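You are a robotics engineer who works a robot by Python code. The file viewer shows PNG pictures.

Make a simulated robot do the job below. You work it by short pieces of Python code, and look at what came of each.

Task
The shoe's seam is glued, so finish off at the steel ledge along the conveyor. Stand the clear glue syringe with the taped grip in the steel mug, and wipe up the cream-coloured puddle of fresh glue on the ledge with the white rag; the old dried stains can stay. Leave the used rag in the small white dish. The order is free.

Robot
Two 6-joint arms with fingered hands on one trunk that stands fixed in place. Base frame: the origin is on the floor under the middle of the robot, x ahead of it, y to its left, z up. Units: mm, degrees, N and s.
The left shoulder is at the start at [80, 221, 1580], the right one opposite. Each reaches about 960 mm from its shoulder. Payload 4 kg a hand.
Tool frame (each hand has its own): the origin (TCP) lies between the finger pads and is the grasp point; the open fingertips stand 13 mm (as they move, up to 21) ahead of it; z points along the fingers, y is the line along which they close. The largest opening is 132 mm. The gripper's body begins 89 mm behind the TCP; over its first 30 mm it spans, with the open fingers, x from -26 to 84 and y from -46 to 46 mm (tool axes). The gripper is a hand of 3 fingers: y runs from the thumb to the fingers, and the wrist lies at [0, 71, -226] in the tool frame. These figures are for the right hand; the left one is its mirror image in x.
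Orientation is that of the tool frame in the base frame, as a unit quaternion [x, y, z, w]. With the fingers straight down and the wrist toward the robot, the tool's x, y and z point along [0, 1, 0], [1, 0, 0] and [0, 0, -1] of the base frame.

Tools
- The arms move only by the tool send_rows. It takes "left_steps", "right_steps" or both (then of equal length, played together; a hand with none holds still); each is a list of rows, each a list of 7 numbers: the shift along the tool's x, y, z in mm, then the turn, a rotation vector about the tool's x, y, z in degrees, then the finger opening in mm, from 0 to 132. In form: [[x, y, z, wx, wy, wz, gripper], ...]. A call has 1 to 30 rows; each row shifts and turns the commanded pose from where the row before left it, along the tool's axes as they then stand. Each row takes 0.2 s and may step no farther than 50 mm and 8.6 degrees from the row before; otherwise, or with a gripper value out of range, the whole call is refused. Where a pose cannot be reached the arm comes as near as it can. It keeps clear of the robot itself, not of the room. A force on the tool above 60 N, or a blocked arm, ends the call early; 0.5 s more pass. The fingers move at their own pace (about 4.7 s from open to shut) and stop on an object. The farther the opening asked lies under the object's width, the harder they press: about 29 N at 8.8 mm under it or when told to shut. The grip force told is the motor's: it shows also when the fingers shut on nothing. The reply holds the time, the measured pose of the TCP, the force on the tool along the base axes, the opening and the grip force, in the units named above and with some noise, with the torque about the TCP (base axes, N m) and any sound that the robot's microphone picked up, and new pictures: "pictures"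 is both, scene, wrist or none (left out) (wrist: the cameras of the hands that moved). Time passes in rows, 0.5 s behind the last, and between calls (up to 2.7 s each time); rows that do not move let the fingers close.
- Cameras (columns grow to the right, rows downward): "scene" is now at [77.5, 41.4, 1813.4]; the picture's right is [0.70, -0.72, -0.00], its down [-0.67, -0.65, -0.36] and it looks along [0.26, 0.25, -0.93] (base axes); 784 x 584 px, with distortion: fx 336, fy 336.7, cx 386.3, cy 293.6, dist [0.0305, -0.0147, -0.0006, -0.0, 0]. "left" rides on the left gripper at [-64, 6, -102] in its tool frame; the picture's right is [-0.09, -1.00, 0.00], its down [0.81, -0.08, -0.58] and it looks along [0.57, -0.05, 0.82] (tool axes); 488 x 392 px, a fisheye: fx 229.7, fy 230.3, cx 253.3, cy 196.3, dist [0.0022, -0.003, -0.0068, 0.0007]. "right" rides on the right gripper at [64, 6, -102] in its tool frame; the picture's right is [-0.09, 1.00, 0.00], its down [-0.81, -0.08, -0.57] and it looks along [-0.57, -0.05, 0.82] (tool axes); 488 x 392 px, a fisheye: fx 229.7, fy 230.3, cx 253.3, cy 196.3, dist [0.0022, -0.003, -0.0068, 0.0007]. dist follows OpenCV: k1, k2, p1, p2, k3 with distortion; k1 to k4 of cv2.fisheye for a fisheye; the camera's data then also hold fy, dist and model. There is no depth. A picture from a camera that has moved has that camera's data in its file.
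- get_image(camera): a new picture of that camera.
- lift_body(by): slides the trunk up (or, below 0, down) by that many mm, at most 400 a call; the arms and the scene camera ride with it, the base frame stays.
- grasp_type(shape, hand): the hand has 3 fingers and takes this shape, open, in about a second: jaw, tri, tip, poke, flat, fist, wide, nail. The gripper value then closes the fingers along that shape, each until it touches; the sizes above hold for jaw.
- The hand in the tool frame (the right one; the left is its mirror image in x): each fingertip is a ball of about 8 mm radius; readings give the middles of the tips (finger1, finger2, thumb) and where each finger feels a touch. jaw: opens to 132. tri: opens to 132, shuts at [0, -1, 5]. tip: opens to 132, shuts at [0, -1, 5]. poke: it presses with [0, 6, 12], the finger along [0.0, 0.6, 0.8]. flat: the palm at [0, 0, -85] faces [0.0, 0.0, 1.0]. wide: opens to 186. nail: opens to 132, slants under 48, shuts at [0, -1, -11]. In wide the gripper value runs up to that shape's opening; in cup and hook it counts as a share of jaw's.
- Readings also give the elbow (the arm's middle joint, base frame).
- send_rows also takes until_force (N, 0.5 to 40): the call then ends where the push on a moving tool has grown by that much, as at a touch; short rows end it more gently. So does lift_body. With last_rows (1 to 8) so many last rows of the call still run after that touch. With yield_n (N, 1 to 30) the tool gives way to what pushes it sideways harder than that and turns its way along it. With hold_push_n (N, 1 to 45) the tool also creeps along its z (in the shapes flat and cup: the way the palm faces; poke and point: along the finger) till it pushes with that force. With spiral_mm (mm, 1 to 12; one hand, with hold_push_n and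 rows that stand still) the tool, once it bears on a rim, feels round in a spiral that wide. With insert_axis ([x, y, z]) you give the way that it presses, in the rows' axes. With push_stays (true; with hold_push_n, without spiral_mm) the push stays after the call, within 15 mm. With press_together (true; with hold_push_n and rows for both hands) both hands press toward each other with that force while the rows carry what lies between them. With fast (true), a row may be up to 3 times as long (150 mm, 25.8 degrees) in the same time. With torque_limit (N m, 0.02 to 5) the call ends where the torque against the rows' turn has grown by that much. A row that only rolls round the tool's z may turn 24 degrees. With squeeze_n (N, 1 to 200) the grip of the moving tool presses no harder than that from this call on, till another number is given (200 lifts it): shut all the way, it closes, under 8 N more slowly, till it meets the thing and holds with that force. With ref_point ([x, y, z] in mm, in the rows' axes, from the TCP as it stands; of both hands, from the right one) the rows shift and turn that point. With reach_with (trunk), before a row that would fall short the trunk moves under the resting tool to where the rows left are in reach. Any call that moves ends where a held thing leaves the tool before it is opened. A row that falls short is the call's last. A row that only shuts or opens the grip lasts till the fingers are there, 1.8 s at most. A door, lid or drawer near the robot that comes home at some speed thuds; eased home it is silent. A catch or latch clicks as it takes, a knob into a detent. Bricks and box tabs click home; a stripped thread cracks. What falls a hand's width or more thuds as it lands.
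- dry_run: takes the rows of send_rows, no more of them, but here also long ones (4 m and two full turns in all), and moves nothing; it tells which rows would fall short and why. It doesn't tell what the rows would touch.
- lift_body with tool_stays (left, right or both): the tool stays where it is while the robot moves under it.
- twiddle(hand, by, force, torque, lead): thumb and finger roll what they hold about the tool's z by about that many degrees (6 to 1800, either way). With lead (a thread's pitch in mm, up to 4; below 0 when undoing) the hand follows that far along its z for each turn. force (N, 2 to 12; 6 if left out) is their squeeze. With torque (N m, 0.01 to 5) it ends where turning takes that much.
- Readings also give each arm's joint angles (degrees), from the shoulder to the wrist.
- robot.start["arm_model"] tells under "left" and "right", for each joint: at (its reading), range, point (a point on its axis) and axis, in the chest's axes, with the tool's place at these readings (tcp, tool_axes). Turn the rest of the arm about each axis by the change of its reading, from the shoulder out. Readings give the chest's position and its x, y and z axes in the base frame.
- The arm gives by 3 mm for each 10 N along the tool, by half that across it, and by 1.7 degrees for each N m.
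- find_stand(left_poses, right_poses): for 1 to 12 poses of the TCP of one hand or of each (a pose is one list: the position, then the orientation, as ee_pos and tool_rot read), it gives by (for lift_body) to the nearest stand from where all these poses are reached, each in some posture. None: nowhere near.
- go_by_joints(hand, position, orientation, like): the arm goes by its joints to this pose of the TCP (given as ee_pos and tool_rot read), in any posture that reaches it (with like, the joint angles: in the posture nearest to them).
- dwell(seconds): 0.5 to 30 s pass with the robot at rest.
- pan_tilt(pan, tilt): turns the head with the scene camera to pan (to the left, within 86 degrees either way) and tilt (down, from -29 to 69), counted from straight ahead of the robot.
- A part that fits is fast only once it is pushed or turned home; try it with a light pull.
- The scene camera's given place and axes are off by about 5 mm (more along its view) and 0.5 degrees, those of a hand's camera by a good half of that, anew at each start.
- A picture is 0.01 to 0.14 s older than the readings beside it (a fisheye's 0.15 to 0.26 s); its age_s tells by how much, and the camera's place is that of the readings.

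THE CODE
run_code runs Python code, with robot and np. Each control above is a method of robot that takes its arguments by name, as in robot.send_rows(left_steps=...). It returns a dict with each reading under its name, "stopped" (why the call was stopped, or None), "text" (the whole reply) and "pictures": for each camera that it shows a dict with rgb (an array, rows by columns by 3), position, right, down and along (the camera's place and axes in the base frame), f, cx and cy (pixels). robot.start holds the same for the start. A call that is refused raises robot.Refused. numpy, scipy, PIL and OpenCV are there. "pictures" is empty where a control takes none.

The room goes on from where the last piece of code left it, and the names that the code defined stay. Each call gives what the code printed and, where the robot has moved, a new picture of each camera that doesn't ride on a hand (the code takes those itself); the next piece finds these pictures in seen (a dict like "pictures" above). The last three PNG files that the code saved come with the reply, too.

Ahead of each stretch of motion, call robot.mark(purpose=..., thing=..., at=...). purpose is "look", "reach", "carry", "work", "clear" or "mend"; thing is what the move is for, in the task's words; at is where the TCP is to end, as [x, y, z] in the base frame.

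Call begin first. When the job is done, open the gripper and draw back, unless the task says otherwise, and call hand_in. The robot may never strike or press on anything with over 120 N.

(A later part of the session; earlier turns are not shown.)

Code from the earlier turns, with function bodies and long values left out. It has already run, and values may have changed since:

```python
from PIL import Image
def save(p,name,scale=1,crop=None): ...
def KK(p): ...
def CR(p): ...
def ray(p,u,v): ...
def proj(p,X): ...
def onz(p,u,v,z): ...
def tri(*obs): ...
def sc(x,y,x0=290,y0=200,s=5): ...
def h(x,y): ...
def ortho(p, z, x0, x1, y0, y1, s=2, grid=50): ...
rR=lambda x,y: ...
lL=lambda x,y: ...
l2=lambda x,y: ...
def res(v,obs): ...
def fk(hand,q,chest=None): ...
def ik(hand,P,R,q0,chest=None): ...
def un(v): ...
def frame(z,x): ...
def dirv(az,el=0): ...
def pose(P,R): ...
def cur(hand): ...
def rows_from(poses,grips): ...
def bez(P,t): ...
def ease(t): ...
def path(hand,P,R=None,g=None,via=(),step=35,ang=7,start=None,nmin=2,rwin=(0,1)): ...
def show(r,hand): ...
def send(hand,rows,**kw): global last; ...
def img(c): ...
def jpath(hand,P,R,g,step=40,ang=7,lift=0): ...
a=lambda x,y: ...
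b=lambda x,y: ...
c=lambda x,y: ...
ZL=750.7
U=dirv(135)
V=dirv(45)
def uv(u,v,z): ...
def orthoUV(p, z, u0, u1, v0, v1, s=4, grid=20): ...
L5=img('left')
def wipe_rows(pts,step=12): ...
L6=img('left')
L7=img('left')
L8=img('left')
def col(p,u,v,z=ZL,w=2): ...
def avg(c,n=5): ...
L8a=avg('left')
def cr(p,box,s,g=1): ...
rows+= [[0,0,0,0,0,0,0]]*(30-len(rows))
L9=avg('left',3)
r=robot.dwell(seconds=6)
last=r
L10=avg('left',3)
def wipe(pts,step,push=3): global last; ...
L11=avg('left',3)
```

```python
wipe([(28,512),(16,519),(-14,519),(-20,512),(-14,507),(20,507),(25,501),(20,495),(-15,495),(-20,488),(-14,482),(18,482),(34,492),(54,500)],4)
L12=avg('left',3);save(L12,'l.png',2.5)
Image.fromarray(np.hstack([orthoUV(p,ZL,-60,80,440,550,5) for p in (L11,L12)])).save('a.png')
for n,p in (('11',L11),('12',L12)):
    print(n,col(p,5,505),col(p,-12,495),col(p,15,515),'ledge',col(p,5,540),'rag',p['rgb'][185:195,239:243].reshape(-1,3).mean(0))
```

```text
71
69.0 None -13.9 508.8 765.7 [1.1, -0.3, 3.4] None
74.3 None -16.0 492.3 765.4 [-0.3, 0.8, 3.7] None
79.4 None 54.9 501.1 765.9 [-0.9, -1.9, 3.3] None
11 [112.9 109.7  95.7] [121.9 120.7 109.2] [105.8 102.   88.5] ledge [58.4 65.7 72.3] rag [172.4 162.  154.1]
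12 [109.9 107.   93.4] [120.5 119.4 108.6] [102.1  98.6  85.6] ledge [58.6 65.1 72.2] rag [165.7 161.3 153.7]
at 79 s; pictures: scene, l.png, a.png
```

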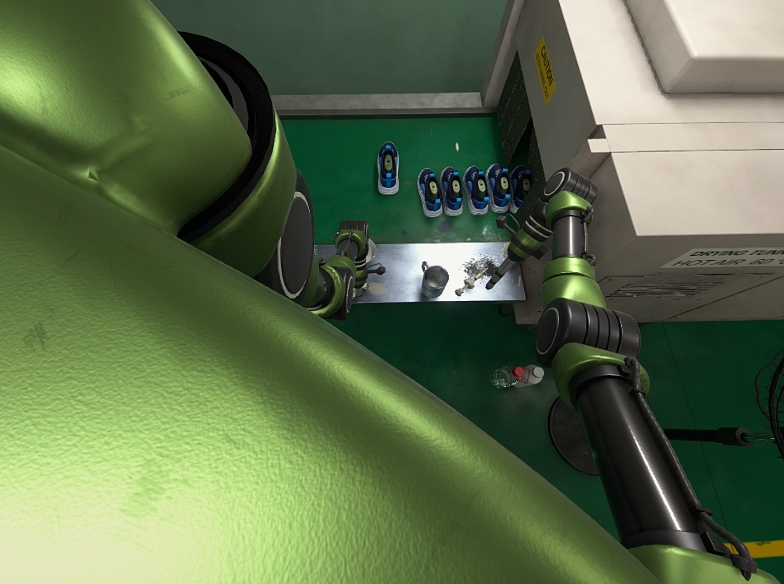

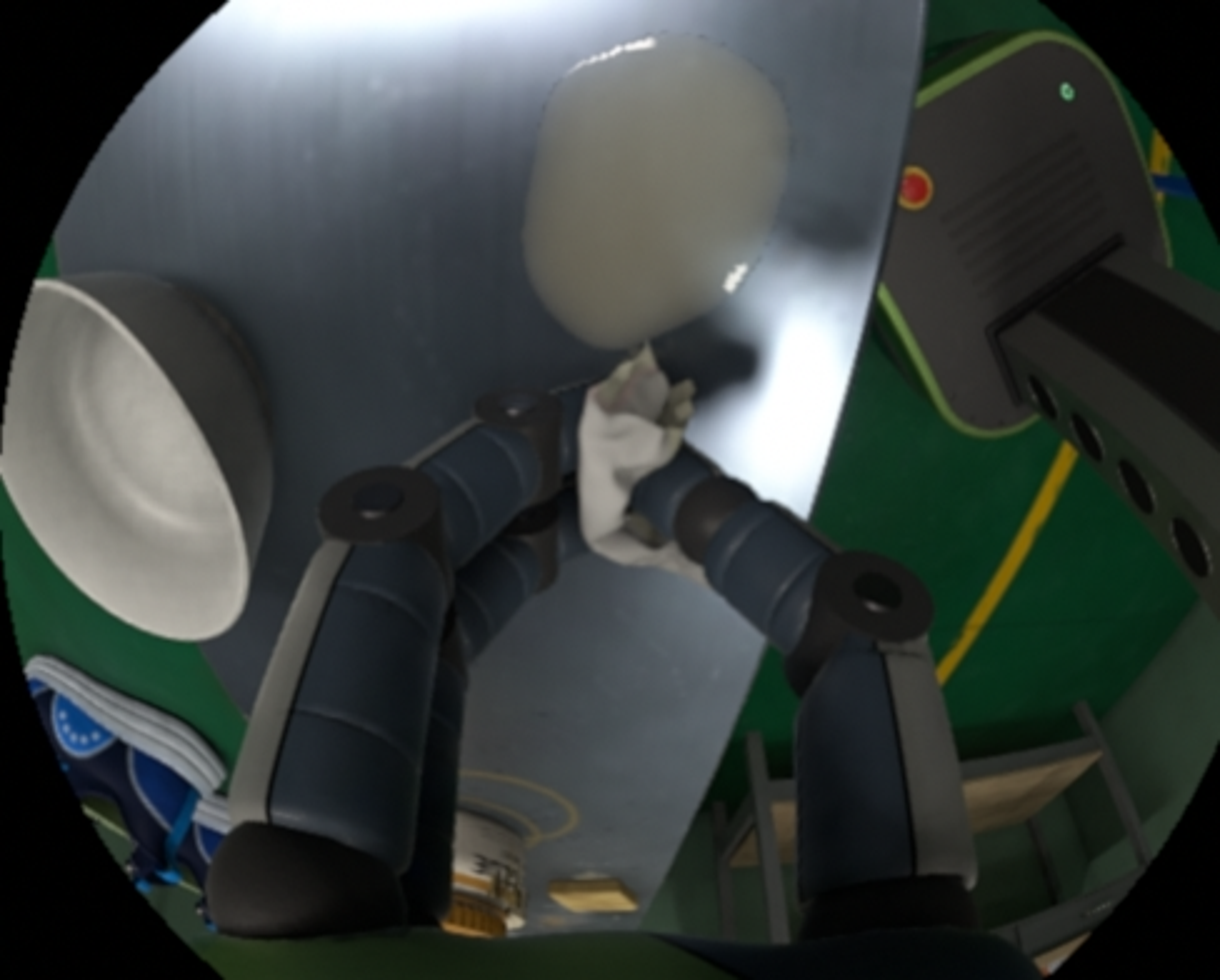

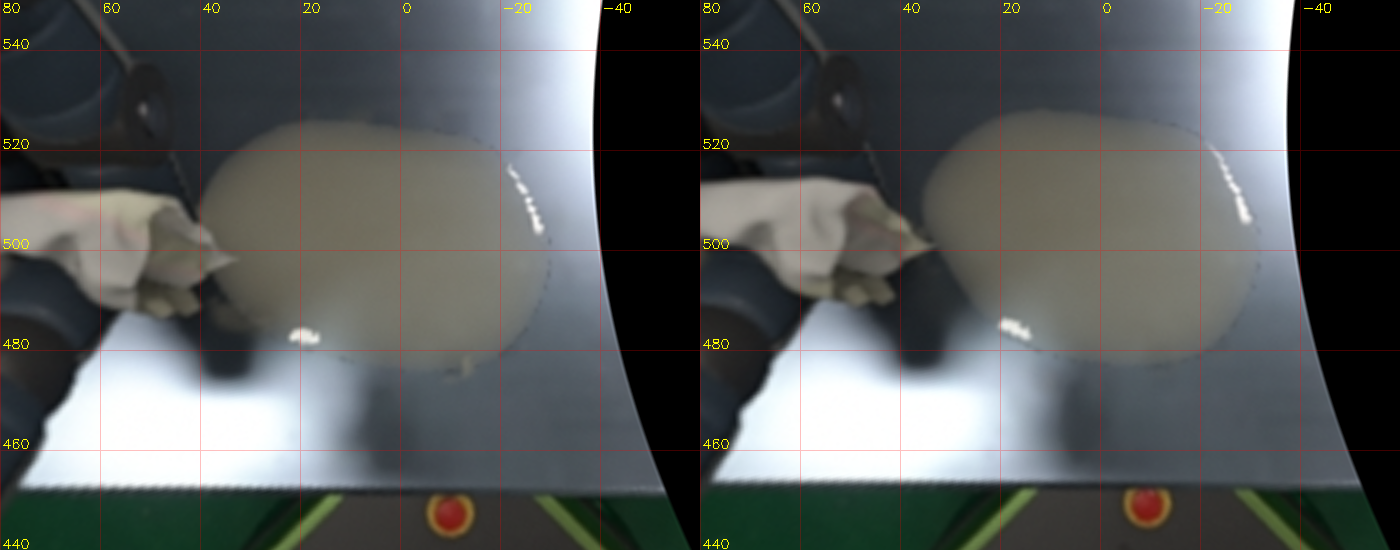

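```python
def wipe2(pts,step,z,g,**kw):
    global last
    rows=wipe_rows(pts,step)
    p,_=cur('left');dz=p[2]-z
    for i,rw in enumerate(rows):
        rw[6]=g
        if i<2: rw[2]+=dz/2
    n=int(np.ceil(len(rows)/30));k=int(np.ceil(len(rows)/n));print(len(rows))
    robot.mark(purpose='work',thing='puddle of fresh glue',at=list(map(float,uv(*pts[-1],z))))
    for i in range(0,len(rows),k):
        r=robot.send_rows(left_steps=rows[i:i+k],**kw);last=r
        p,_=cur('left');print(r['clock'],r['stopped'],round(p@U,1),round(p@V,1),p[2],r['left_ft_force'],r.get('left_touch'),r['left_grip_width'],r['left_grip_force'],r['left_fingertips'])
        if r['stopped']:break
wipe2([(25,512),(-12,514),(-16,503),(5,501)],3.5,768,6,squeeze_n=5)
L13=avg('left',3);save(L13,'l.png',2.5)
Image.fromarray(np.hstack([cr(p,(215,120,315,255),5,1.4) for p in (L5,L12,L13)])).save('a.png')
```

```text
32
83.0 None 4.3 513.6 765.5 [0.2, -0.6, 0.3] None 3.5 0.7 [[-12.4, 8.9, 5.0], [12.5, 8.4, 4.6], [0.2, -9.7, 4.1]]
86.6 None 5.2 500.6 766.1 [-0.4, -0.4, -0.1] None 3.5 0.9 [[-12.4, 8.9, 5.0], [12.5, 8.4, 4.6], [0.2, -9.7, 4.1]]
at 87 s; pictures: scene, l.png, a.png
```

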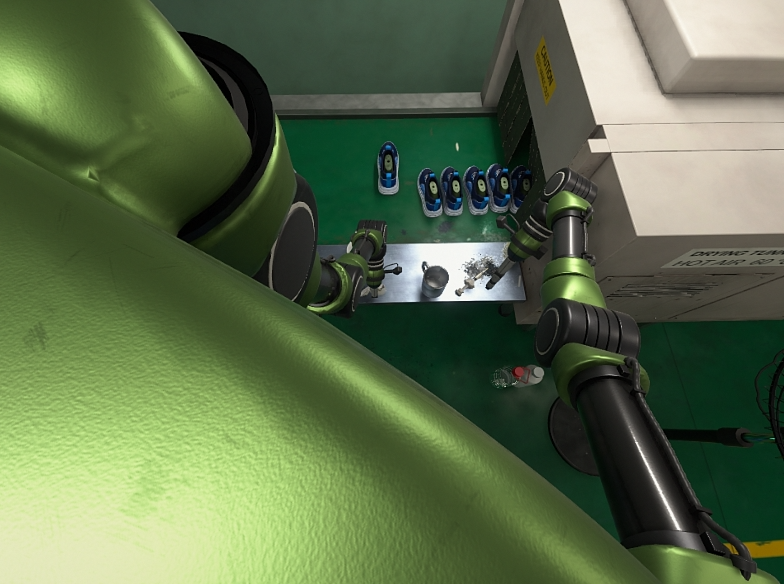

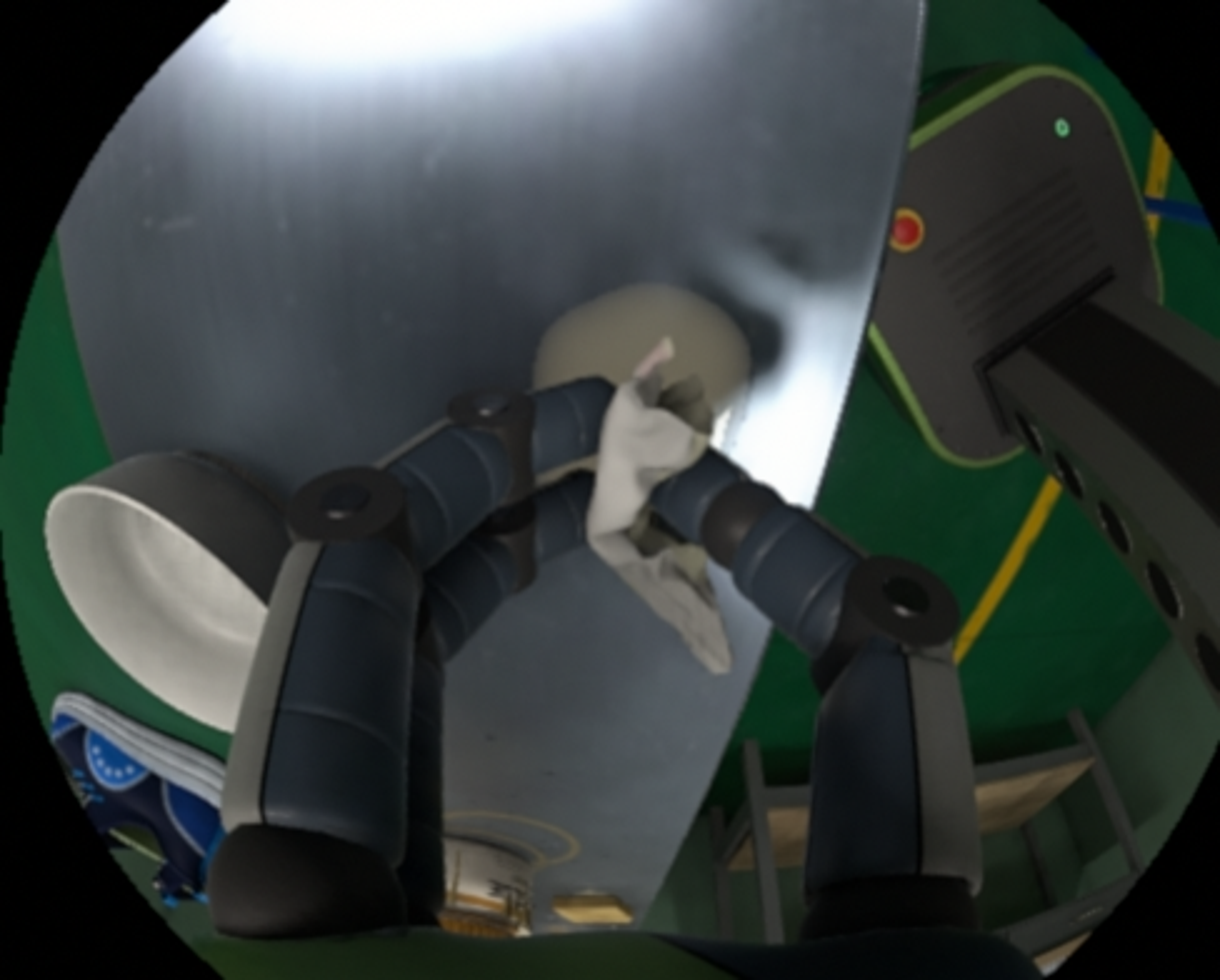

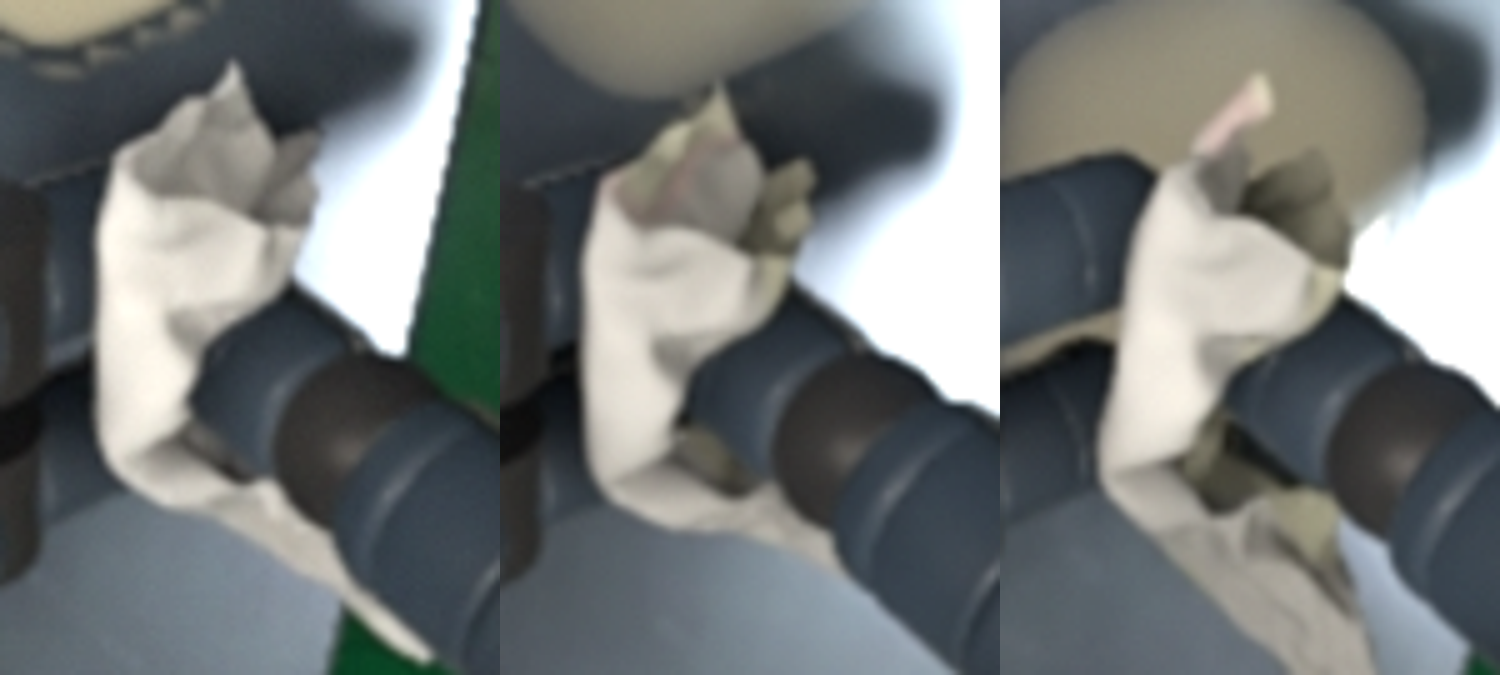

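```python
wipe2([(16,496),(10,487),(-10,488),(-13,500),(-8,512),(12,514),(20,505),(54,501)],3.2,766.5,6)
L14=avg('left',3);save(L14,'l.png',2.5)
Image.fromarray(np.hstack([orthoUV(p,ZL,-50,70,440,550,4) for p in (L12,L13,L14)])).save('a.png')
for n,p in (('14',L14),):
    print(n,col(p,5,505),col(p,-12,495),col(p,15,515),'ledge',col(p,5,540),'rag',p['rgb'][185:195,239:243].reshape(-1,3).mean(0))
```

```text
46
91.6 None -10.0 510.3 766.6 [0.3, 0.2, -0.1] None 6.4 0.1 [[-12.0, 11.1, 4.4], [11.9, 10.9, 5.2], [0.6, -12.3, 4.3]]
96.5 None 54.4 502.4 767.8 [0.3, 0.1, 0.1] None 6.4 0.1 [[-12.0, 11.1, 4.4], [11.9, 10.9, 5.2], [0.6, -12.3, 4.3]]
14 [111.9 108.4  95.3] [126.6 124.4 112. ] [109.2 105.2  91. ] ledge [59.5 65.8 73. ] rag [164.8 160.7 146.2]
at 97 s; pictures: scene, l.png, a.png
```

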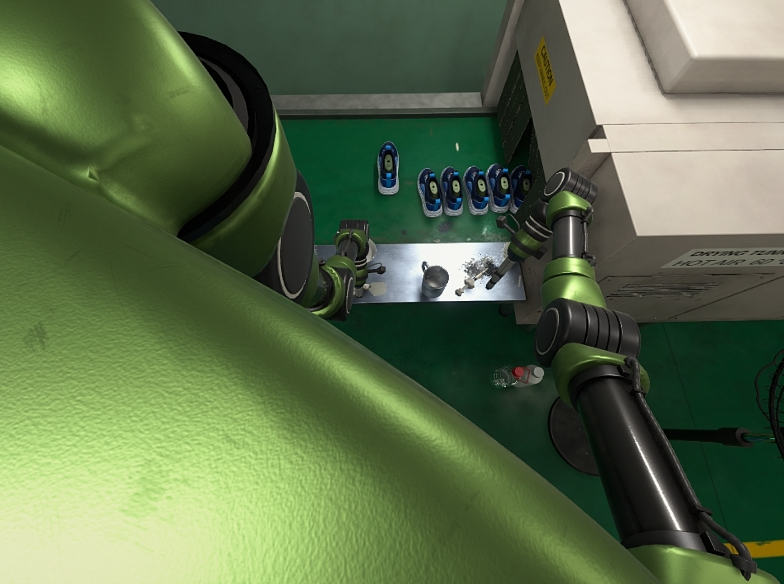

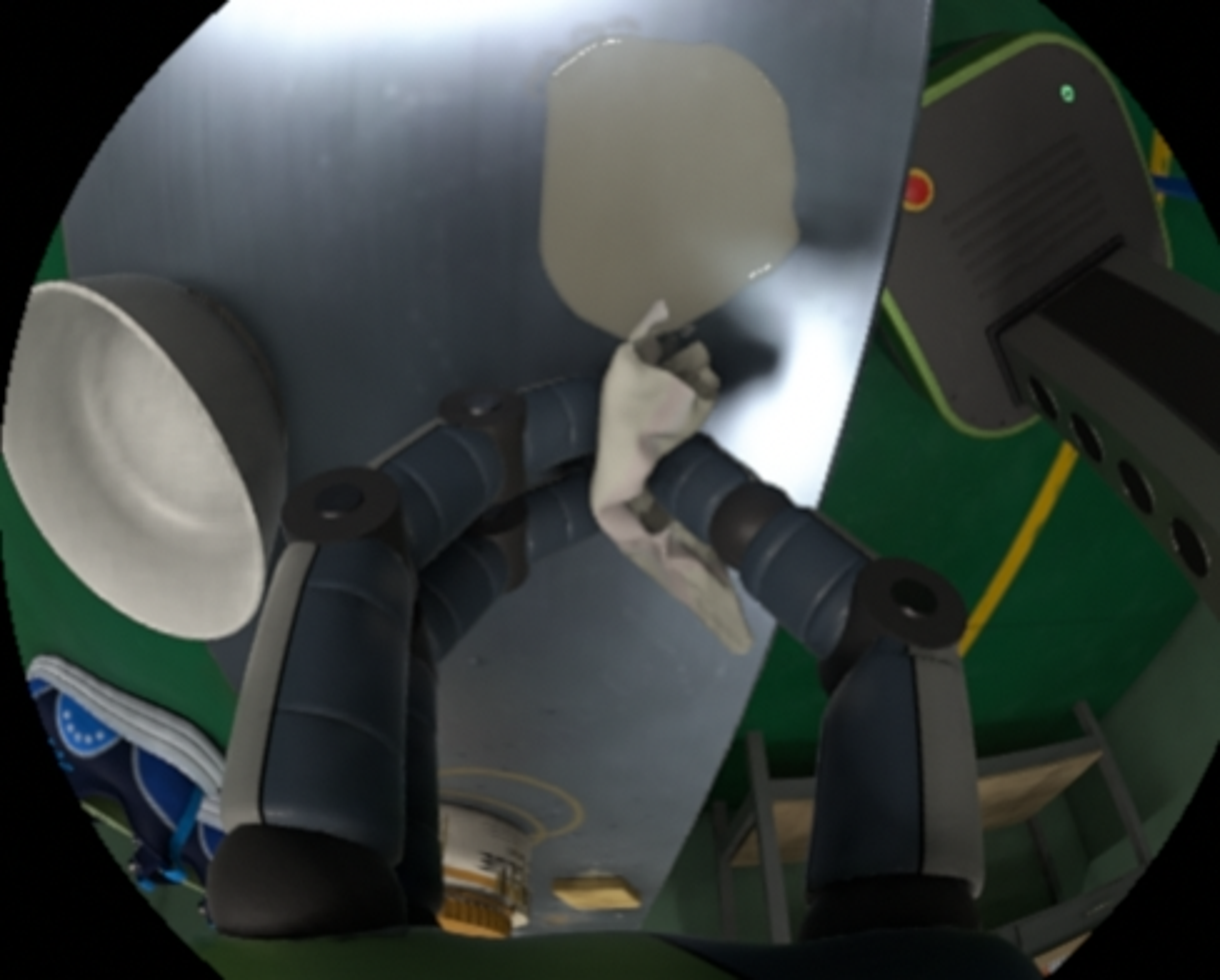

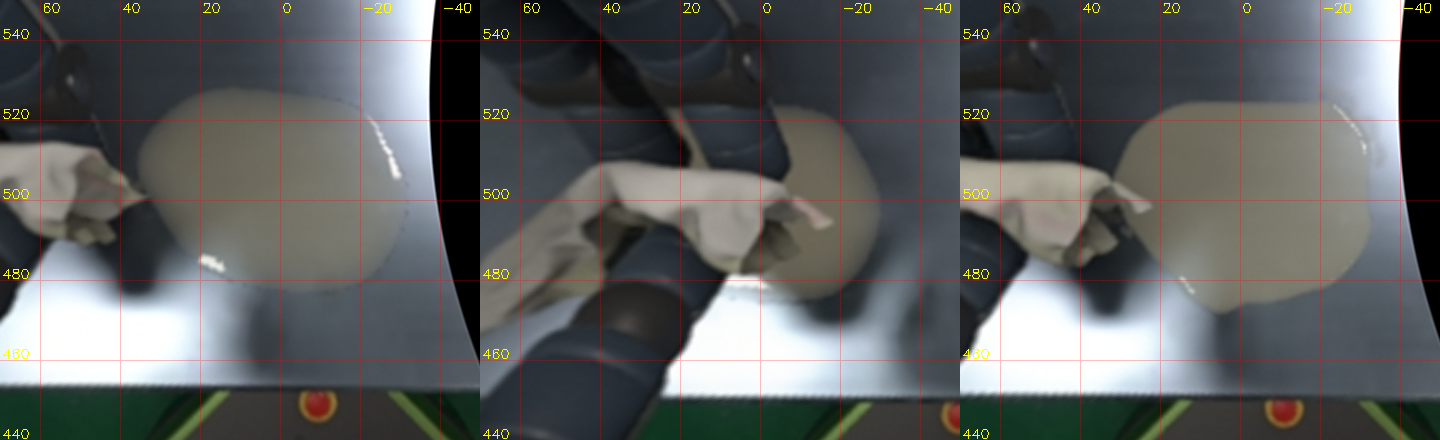

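```python
robot.mark(purpose='work',thing='white rag',at=list(map(float,uv(8,501,797))))
rows=wipe_rows([(8,502)],8)
for rw in rows: rw[6]=6
rows+=[[0,0,0,0,0,0,36]]+[[0,0,-7.5,0,0,0,36]]*4
r=send('left',rows)
L15=avg('left',3);save(L15,'l.png',2.5)
save(avg('scene'),'s.png',10,(330,250,420,320))
```

```text
t 99.6 stopped None
  ee_pos [349.7, 359.3, 797.1]
  tool_rot [0.385, 0.923, 0.001, 0.0]
  ft_force [0.8, -0.6, 0.9]
  ft_torque [-0.01, 0.0, -0.01]
  grip_width 36.0
  grip_force 0.0
  fingertips [[-11.7, 26.3, 5.5], [11.6, 26.0, 5.0], [-0.4, -27.5, 4.5]]
  joint angles [30.4, 6.2, 0.0, 57.3, 9.3, -102.1, 13.0]
  chest [3.8, 2.5, 1579.6]
  + left joints allow a turn about the tool's z of [180.0, -150.0]
at 100 s; pictures: scene, l.png, s.png
```

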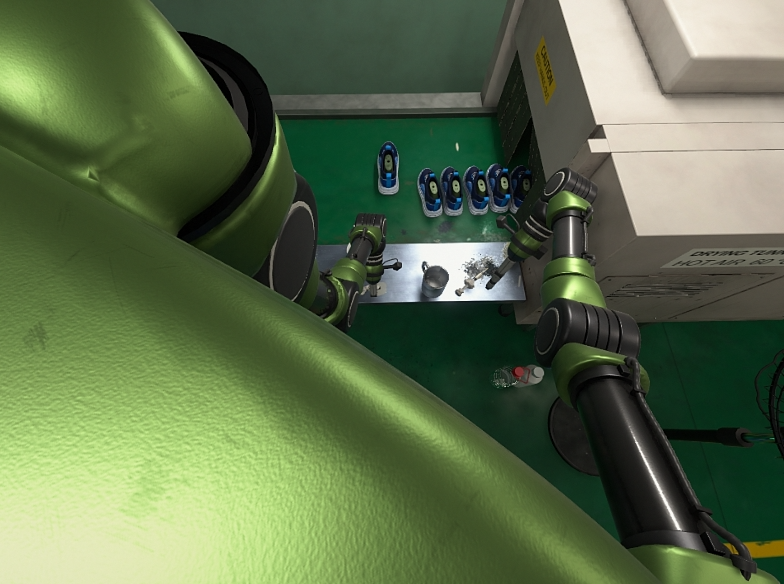

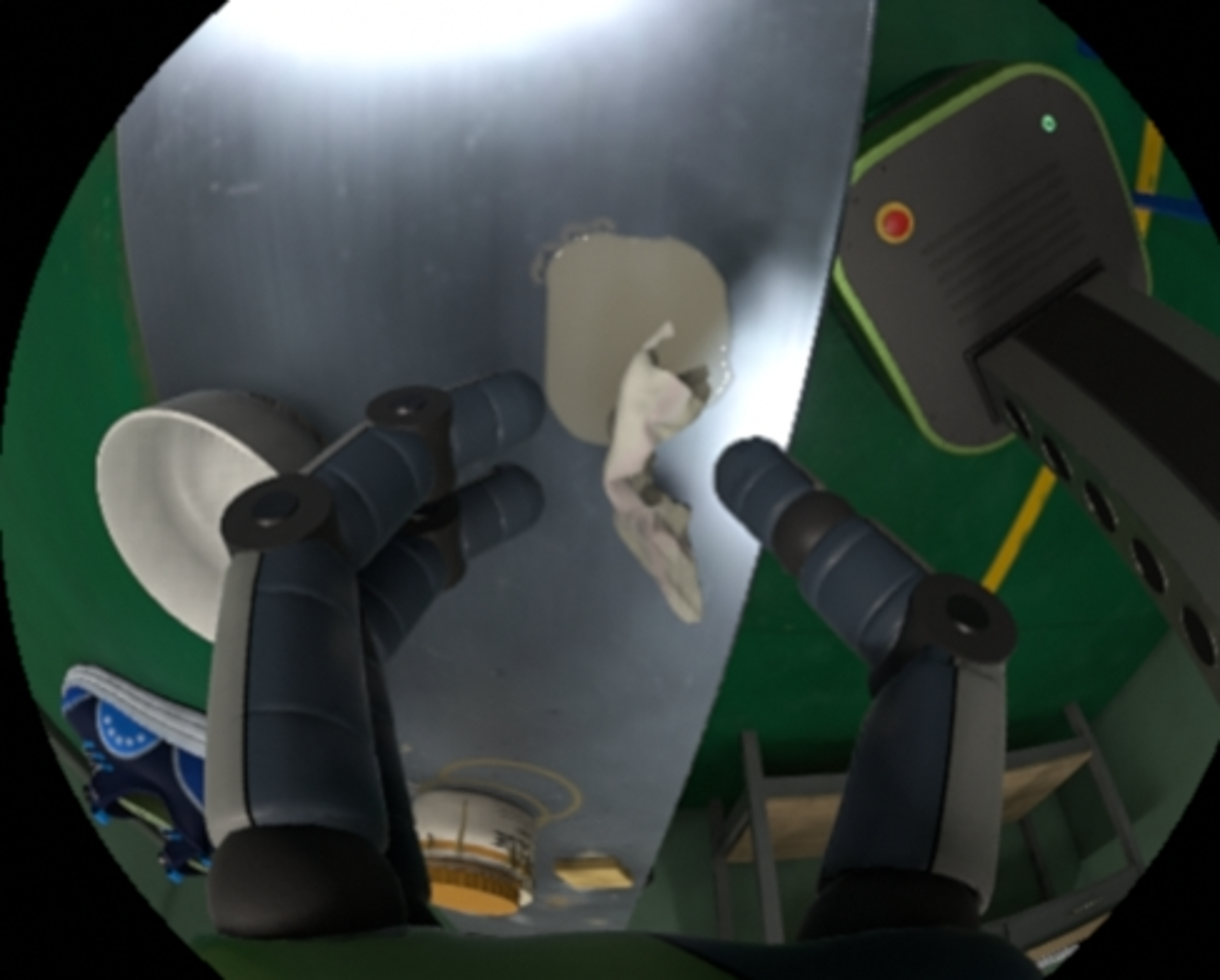

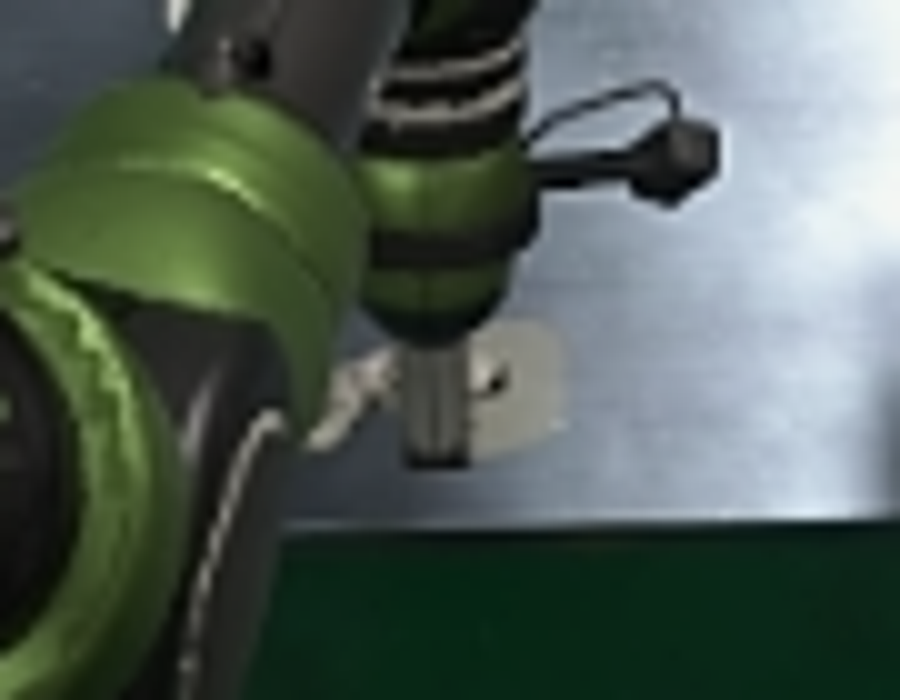

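```python
Image.fromarray(np.hstack([orthoUV(L15,z,-50,110,440,550,4.5) for z in (ZL,772)])).save('a.png')
Image.fromarray(cr(L15,(200,80,320,260),6,1.4)).save('l.png')
```

```text
at 100 s; pictures: a.png, l.png
```

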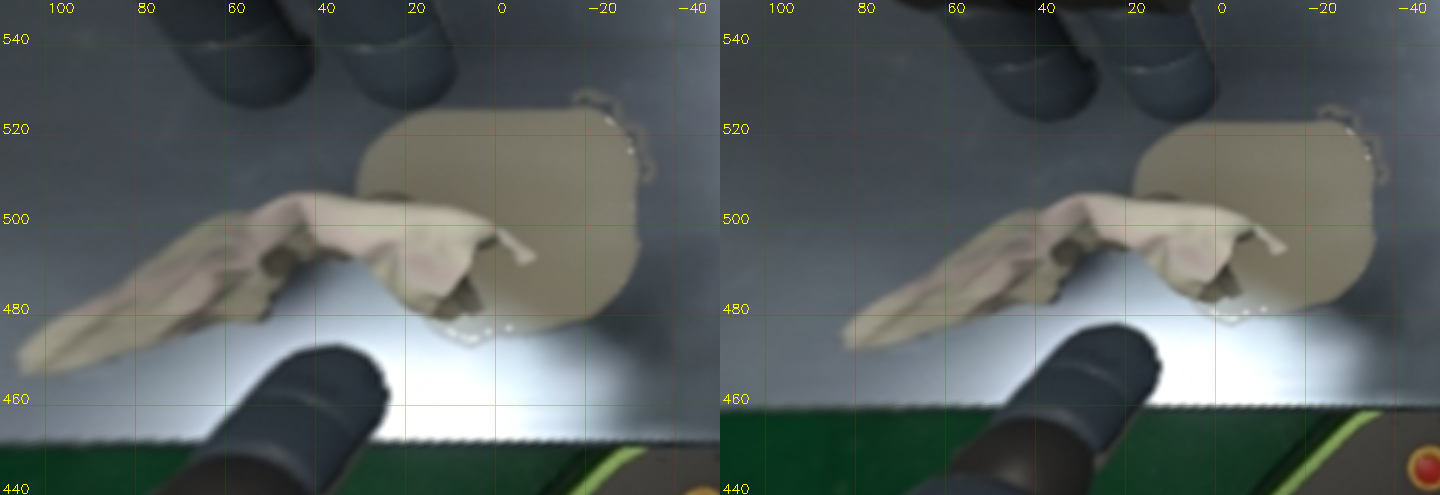

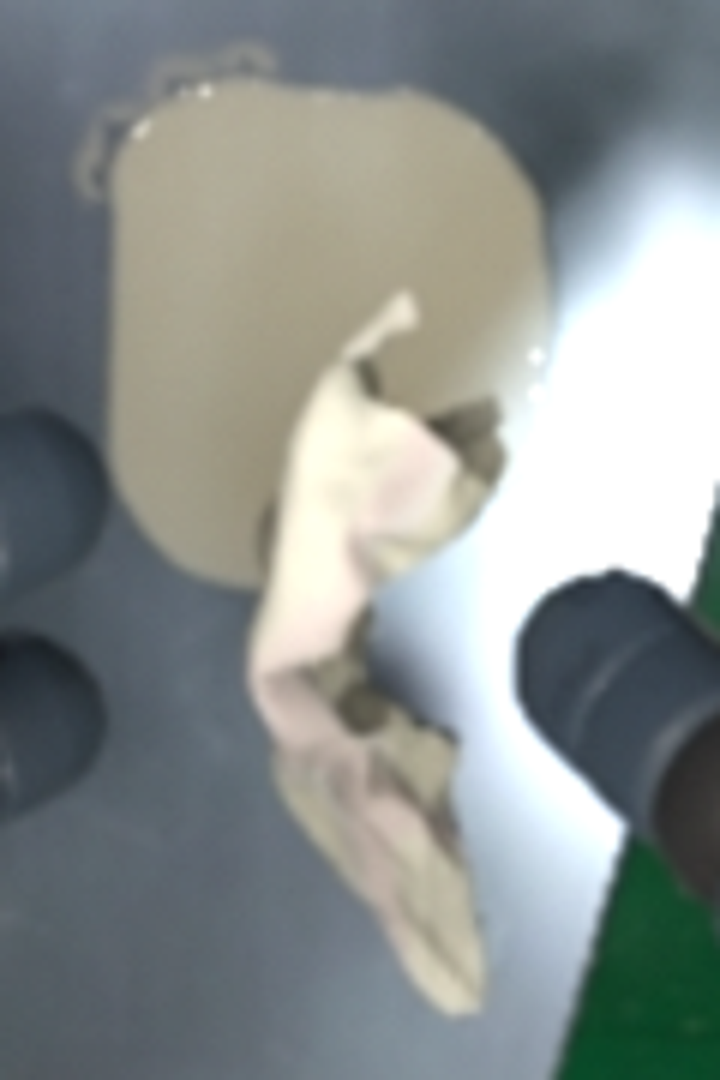

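```python
robot.mark(purpose='work',thing='white rag',at=list(map(float,uv(15,505,768))))
p0,R=cur('left')
pts=[p0,uv(10,498,797),uv(12,495,797),uv(14,492,796),uv(15,490,795),uv(15,489,793),uv(15,490,790),uv(15,493,786),uv(15,497,782),uv(15,501,778),uv(15,504,774),uv(15,505,770)]
rows=rows_from([(p,R) for p in pts],[0]*11)
r=send('left',rows,squeeze_n=10)
L16=avg('left',3);save(L16,'l.png',2.5)
```

```text
t 102.2 stopped None
  ee_pos [344.6, 366.5, 770.5]
  tool_rot [0.385, 0.923, 0.001, 0.0]
  ft_force [-0.2, 0.8, 0.1]
  ft_torque [0.0, 0.01, -0.01]
  grip_width 0.0
  grip_force 10.1
  fingertips [[-11.7, 2.3, 5.7], [11.9, 3.1, 6.3], [0.1, -2.8, 3.8]]
  joint angles [32.0, 10.1, 0.0, 46.6, 8.2, -95.7, 10.6]
  chest [4.2, 2.8, 1579.6]
  + left joints allow a turn about the tool's z of [180.0, -150.0]
at 102 s; pictures: scene, l.png
```

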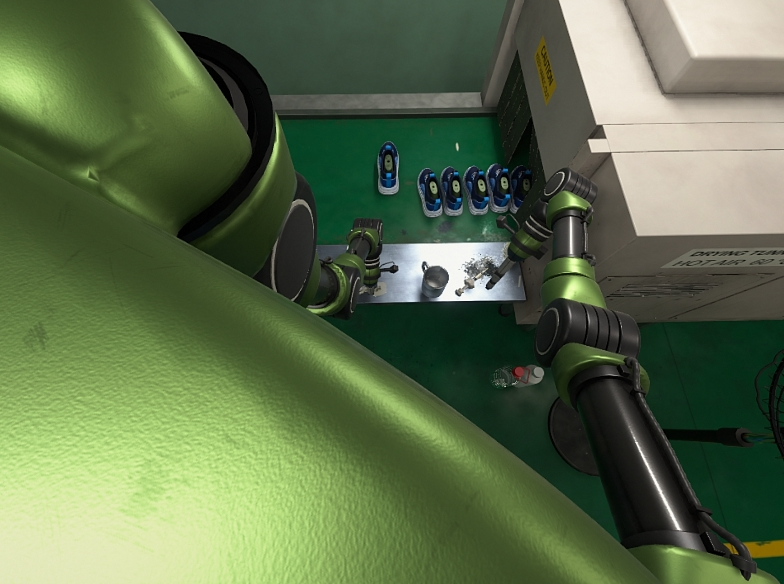

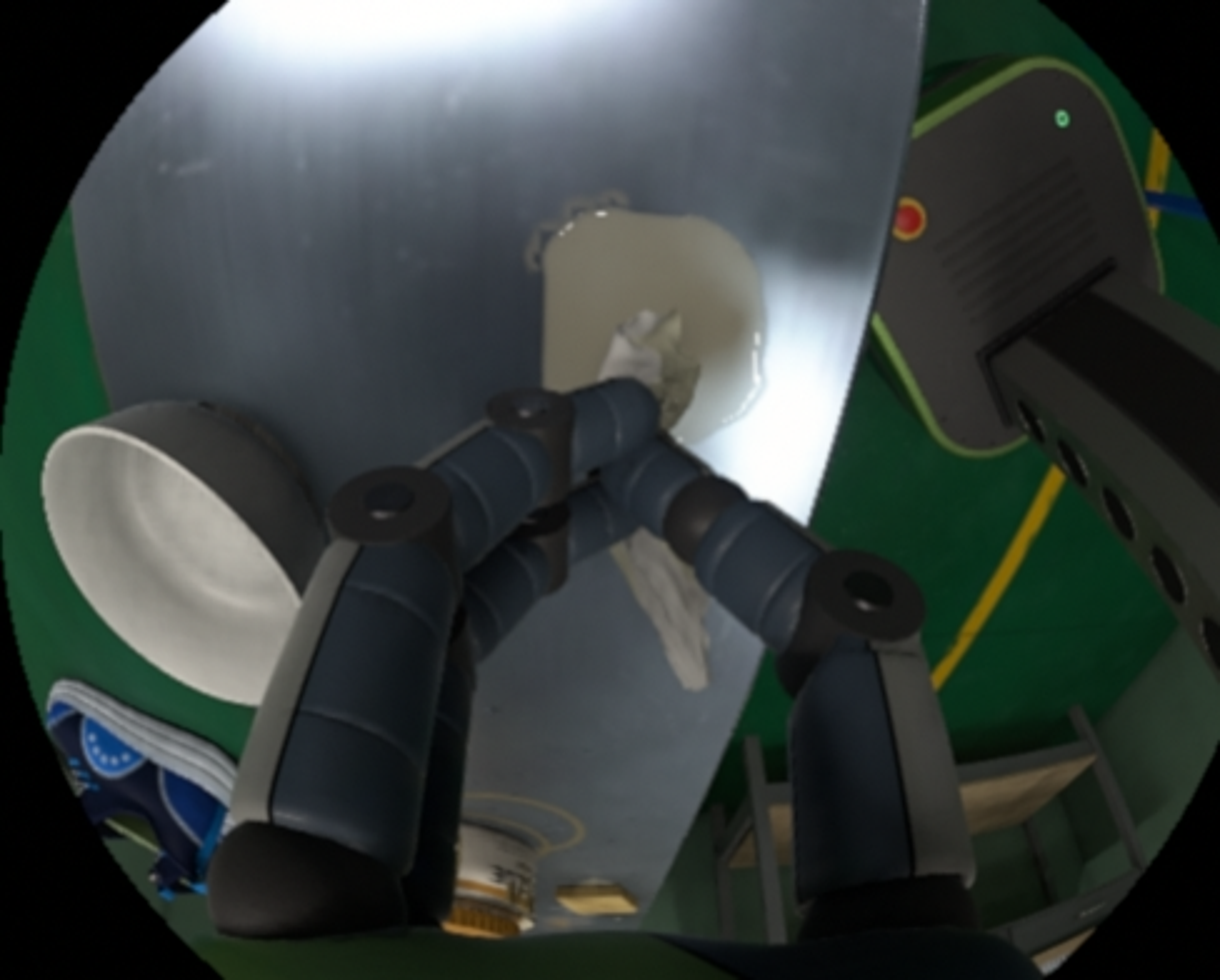

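```python
robot.mark(purpose='work',thing='puddle of fresh glue',at=list(map(float,uv(15,500,767))))
rows=[[0,0,2,0,0,0,0],[0,0,1,0,0,0,0],[0,0,0,0,0,0,0]]+wipe_rows([(4,515),(-12,515),(-20,502),(-12,488),(6,488),(15,500)],4.2)
print(len(rows))
r=send('left',rows,hold_push_n=4)
L17=avg('left',3);save(L17,'l.png',2.5)
```

```text
28
t 108.3 stopped None
  ee_pos [344.0, 364.5, 764.8]
  tool_rot [0.385, 0.923, 0.001, 0.0]
  ft_force [0.0, -1.5, 3.4]
  ft_torque [0.01, -0.02, 0.02]
  grip_width 0.0
  grip_force 10.1
  fingertips [[-11.8, 1.8, 6.4], [12.2, 2.8, 6.3], [0.1, -2.8, 3.8]]
  joint angles [31.7, 10.5, 0.0, 45.0, 8.4, -94.5, 10.6]
  chest [3.8, 1.4, 1580.0]
  + left joints allow a turn about the tool's z of [180.0, -150.0]
at 108 s; pictures: scene, l.png
```

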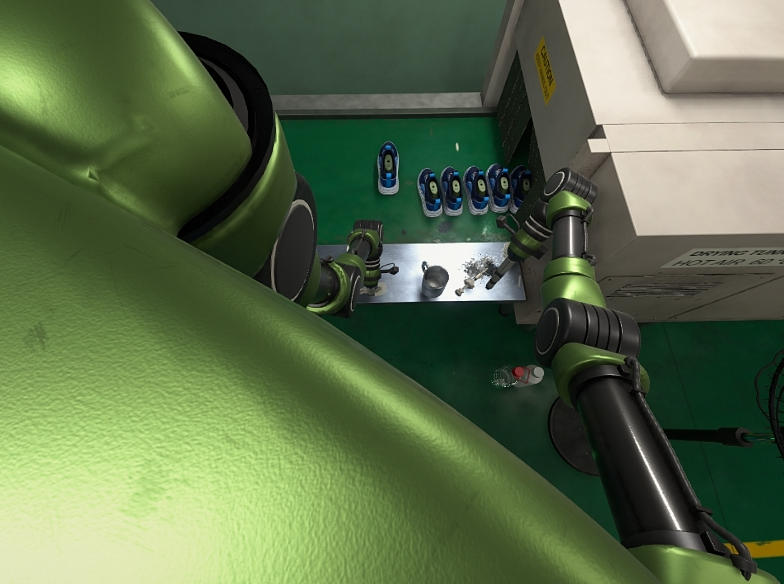

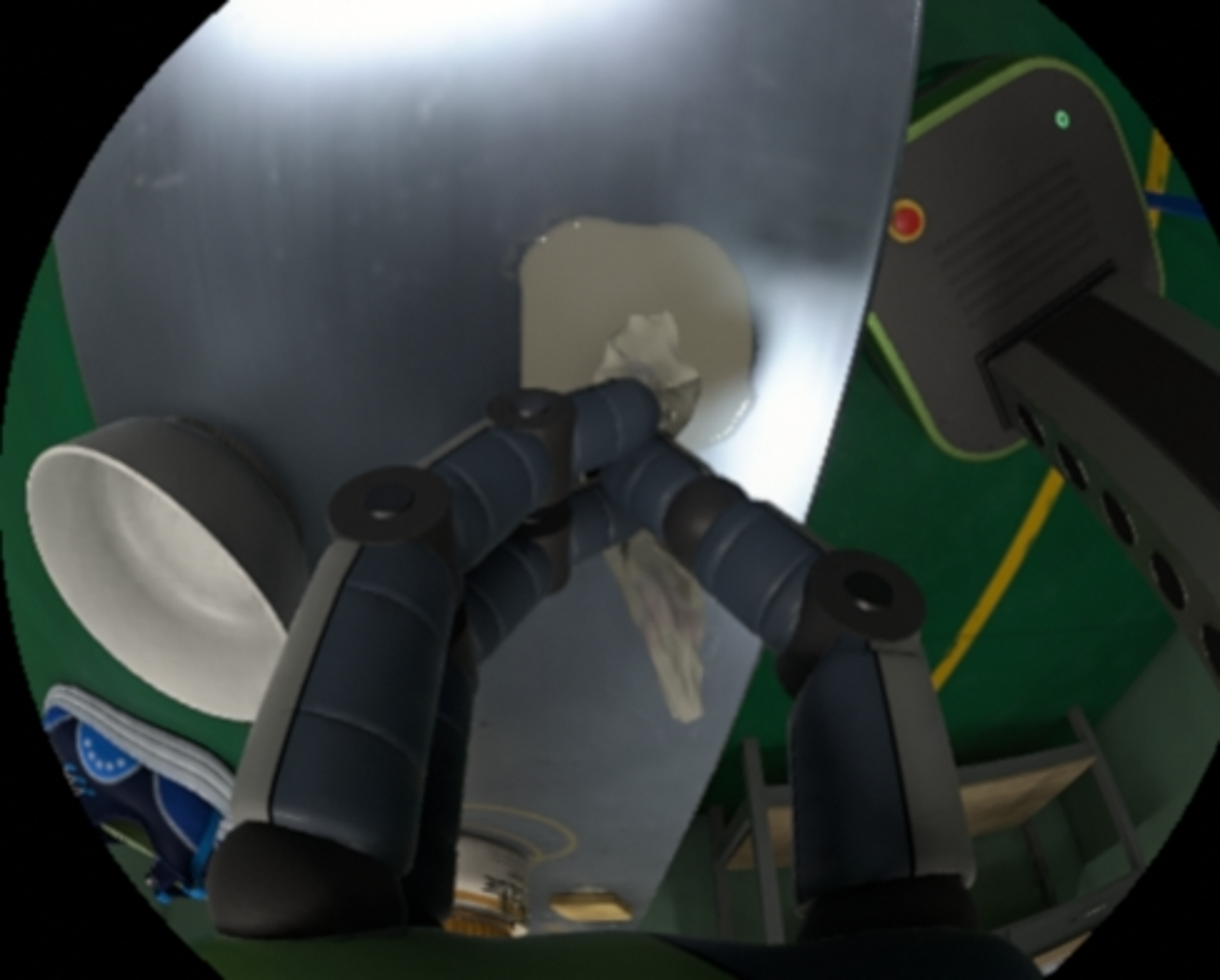

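```python
wipe([(4,515),(-16,516),(-26,503),(-16,488),(4,487),(12,500),(2,511),(-16,511),(-24,501),(-14,492),(10,492),(30,500),(58,502)],4,4)
L18=avg('left',3);save(L18,'l.png',2.5)
Image.fromarray(np.hstack([orthoUV(p,ZL,-60,80,440,550,5) for p in (L14,L18)])).save('a.png')
for n,p in (('18',L18),):
    print(n,col(p,5,505),col(p,-12,495),col(p,15,515),'ledge',col(p,5,540))
```

```text
68
113.4 None -8.2 488.3 765.3 [1.6, -0.9, 5.5] None
118.5 None -17.9 497.0 765.4 [0.7, 0.7, 3.9] None
123.4 None 57.4 502.9 765.6 [1.3, -1.2, 2.8] None
18 [98.6 97.6 89.1] [116.7 116.1 107.1] [53.2 58.9 64.5] ledge [63.2 70.  77.7]
at 123 s; pictures: scene, l.png, a.png
```

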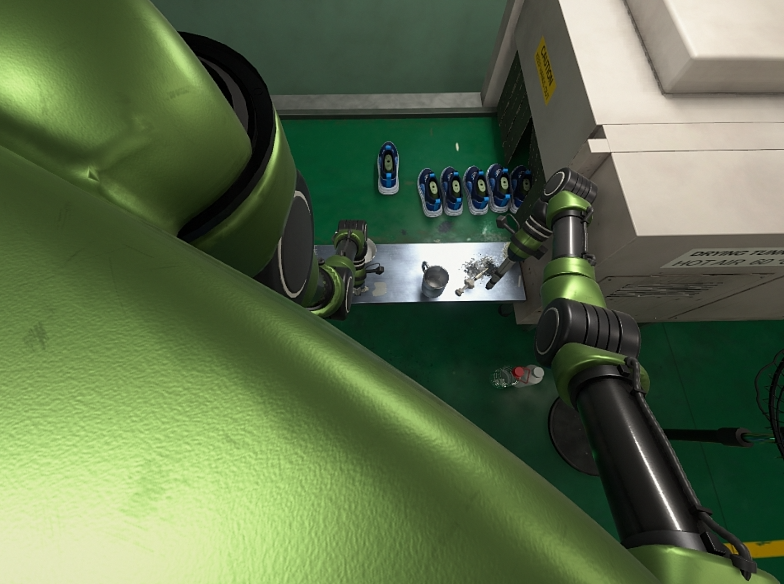

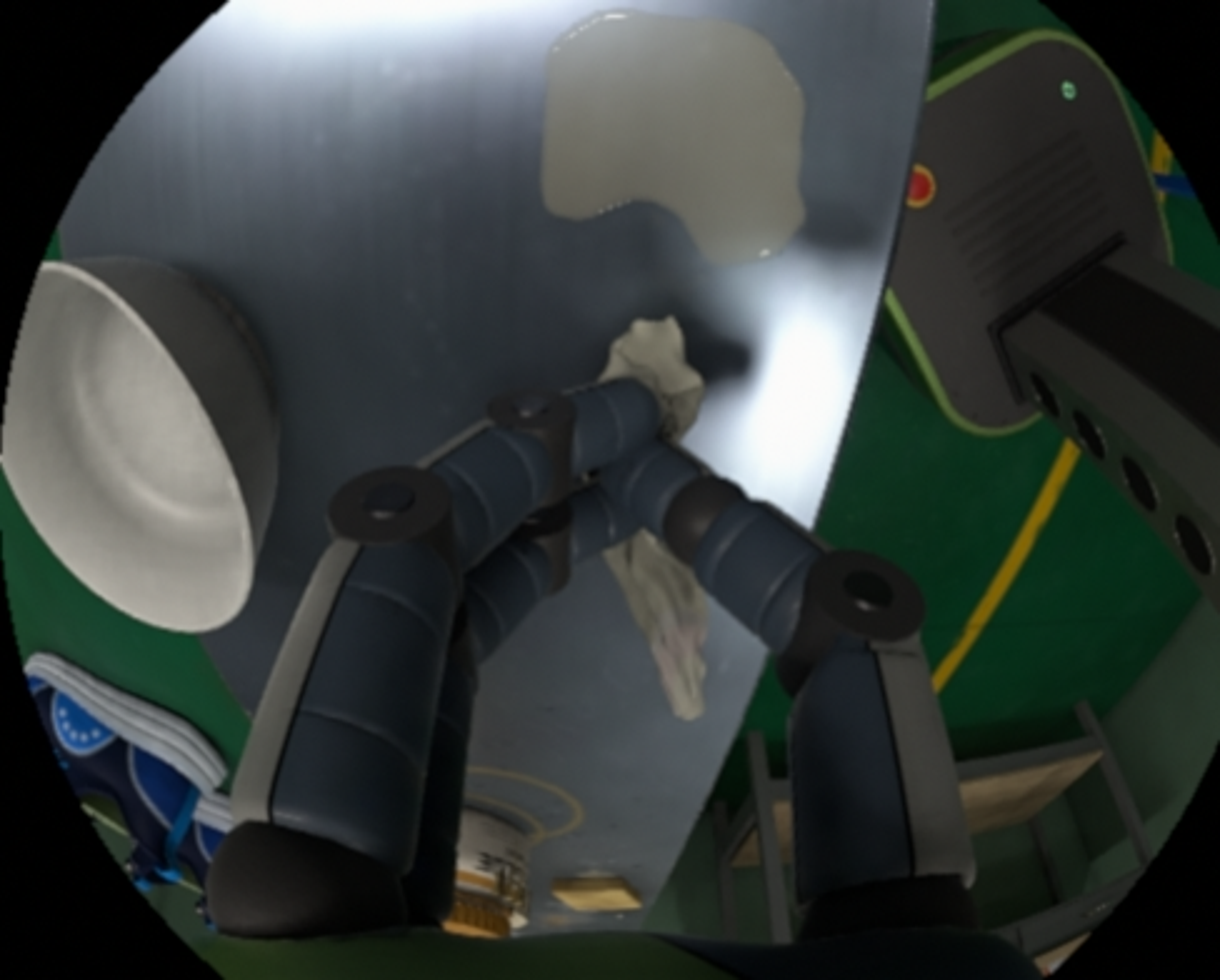

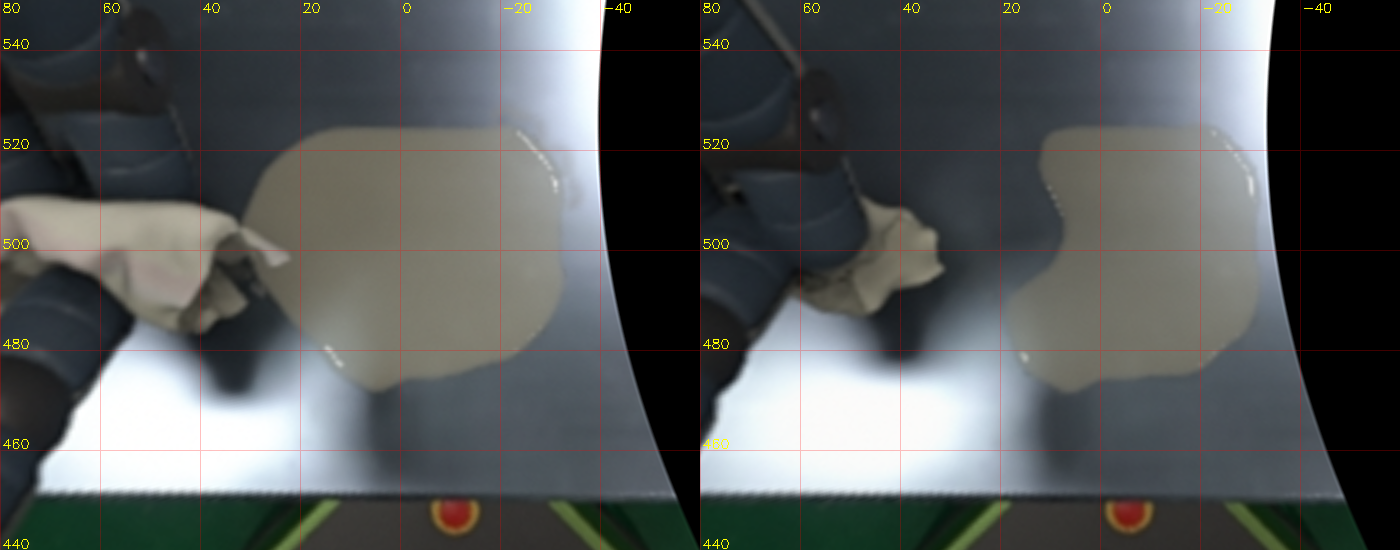

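```python
wipe([(22,484),(6,479),(-24,482),(-32,492),(-32,512),(-24,520),(0,519),(2,508),(-28,506),(-30,496),(-4,492),(-8,483),(-26,484),(-28,516),(-10,516),(10,505),(45,500)],4.2,4)
L19=avg('left',3);save(L19,'l.png',2.5)
Image.fromarray(np.hstack([orthoUV(p,ZL,-60,80,440,550,5) for p in (L18,L19)])).save('a.png')
```

```text
97
128.9 None -28.0 487.3 765.1 [-1.4, -0.8, 3.2] None
134.4 None -22.7 505.4 765.3 [-0.9, 1.1, 5.5] None
139.9 None -26.1 507.3 765.7 [-1.1, -1.5, 3.8] None
144.8 None 45.7 500.7 764.9 [0.9, -0.6, 5.1] None
at 145 s; pictures: scene, l.png, a.png
```

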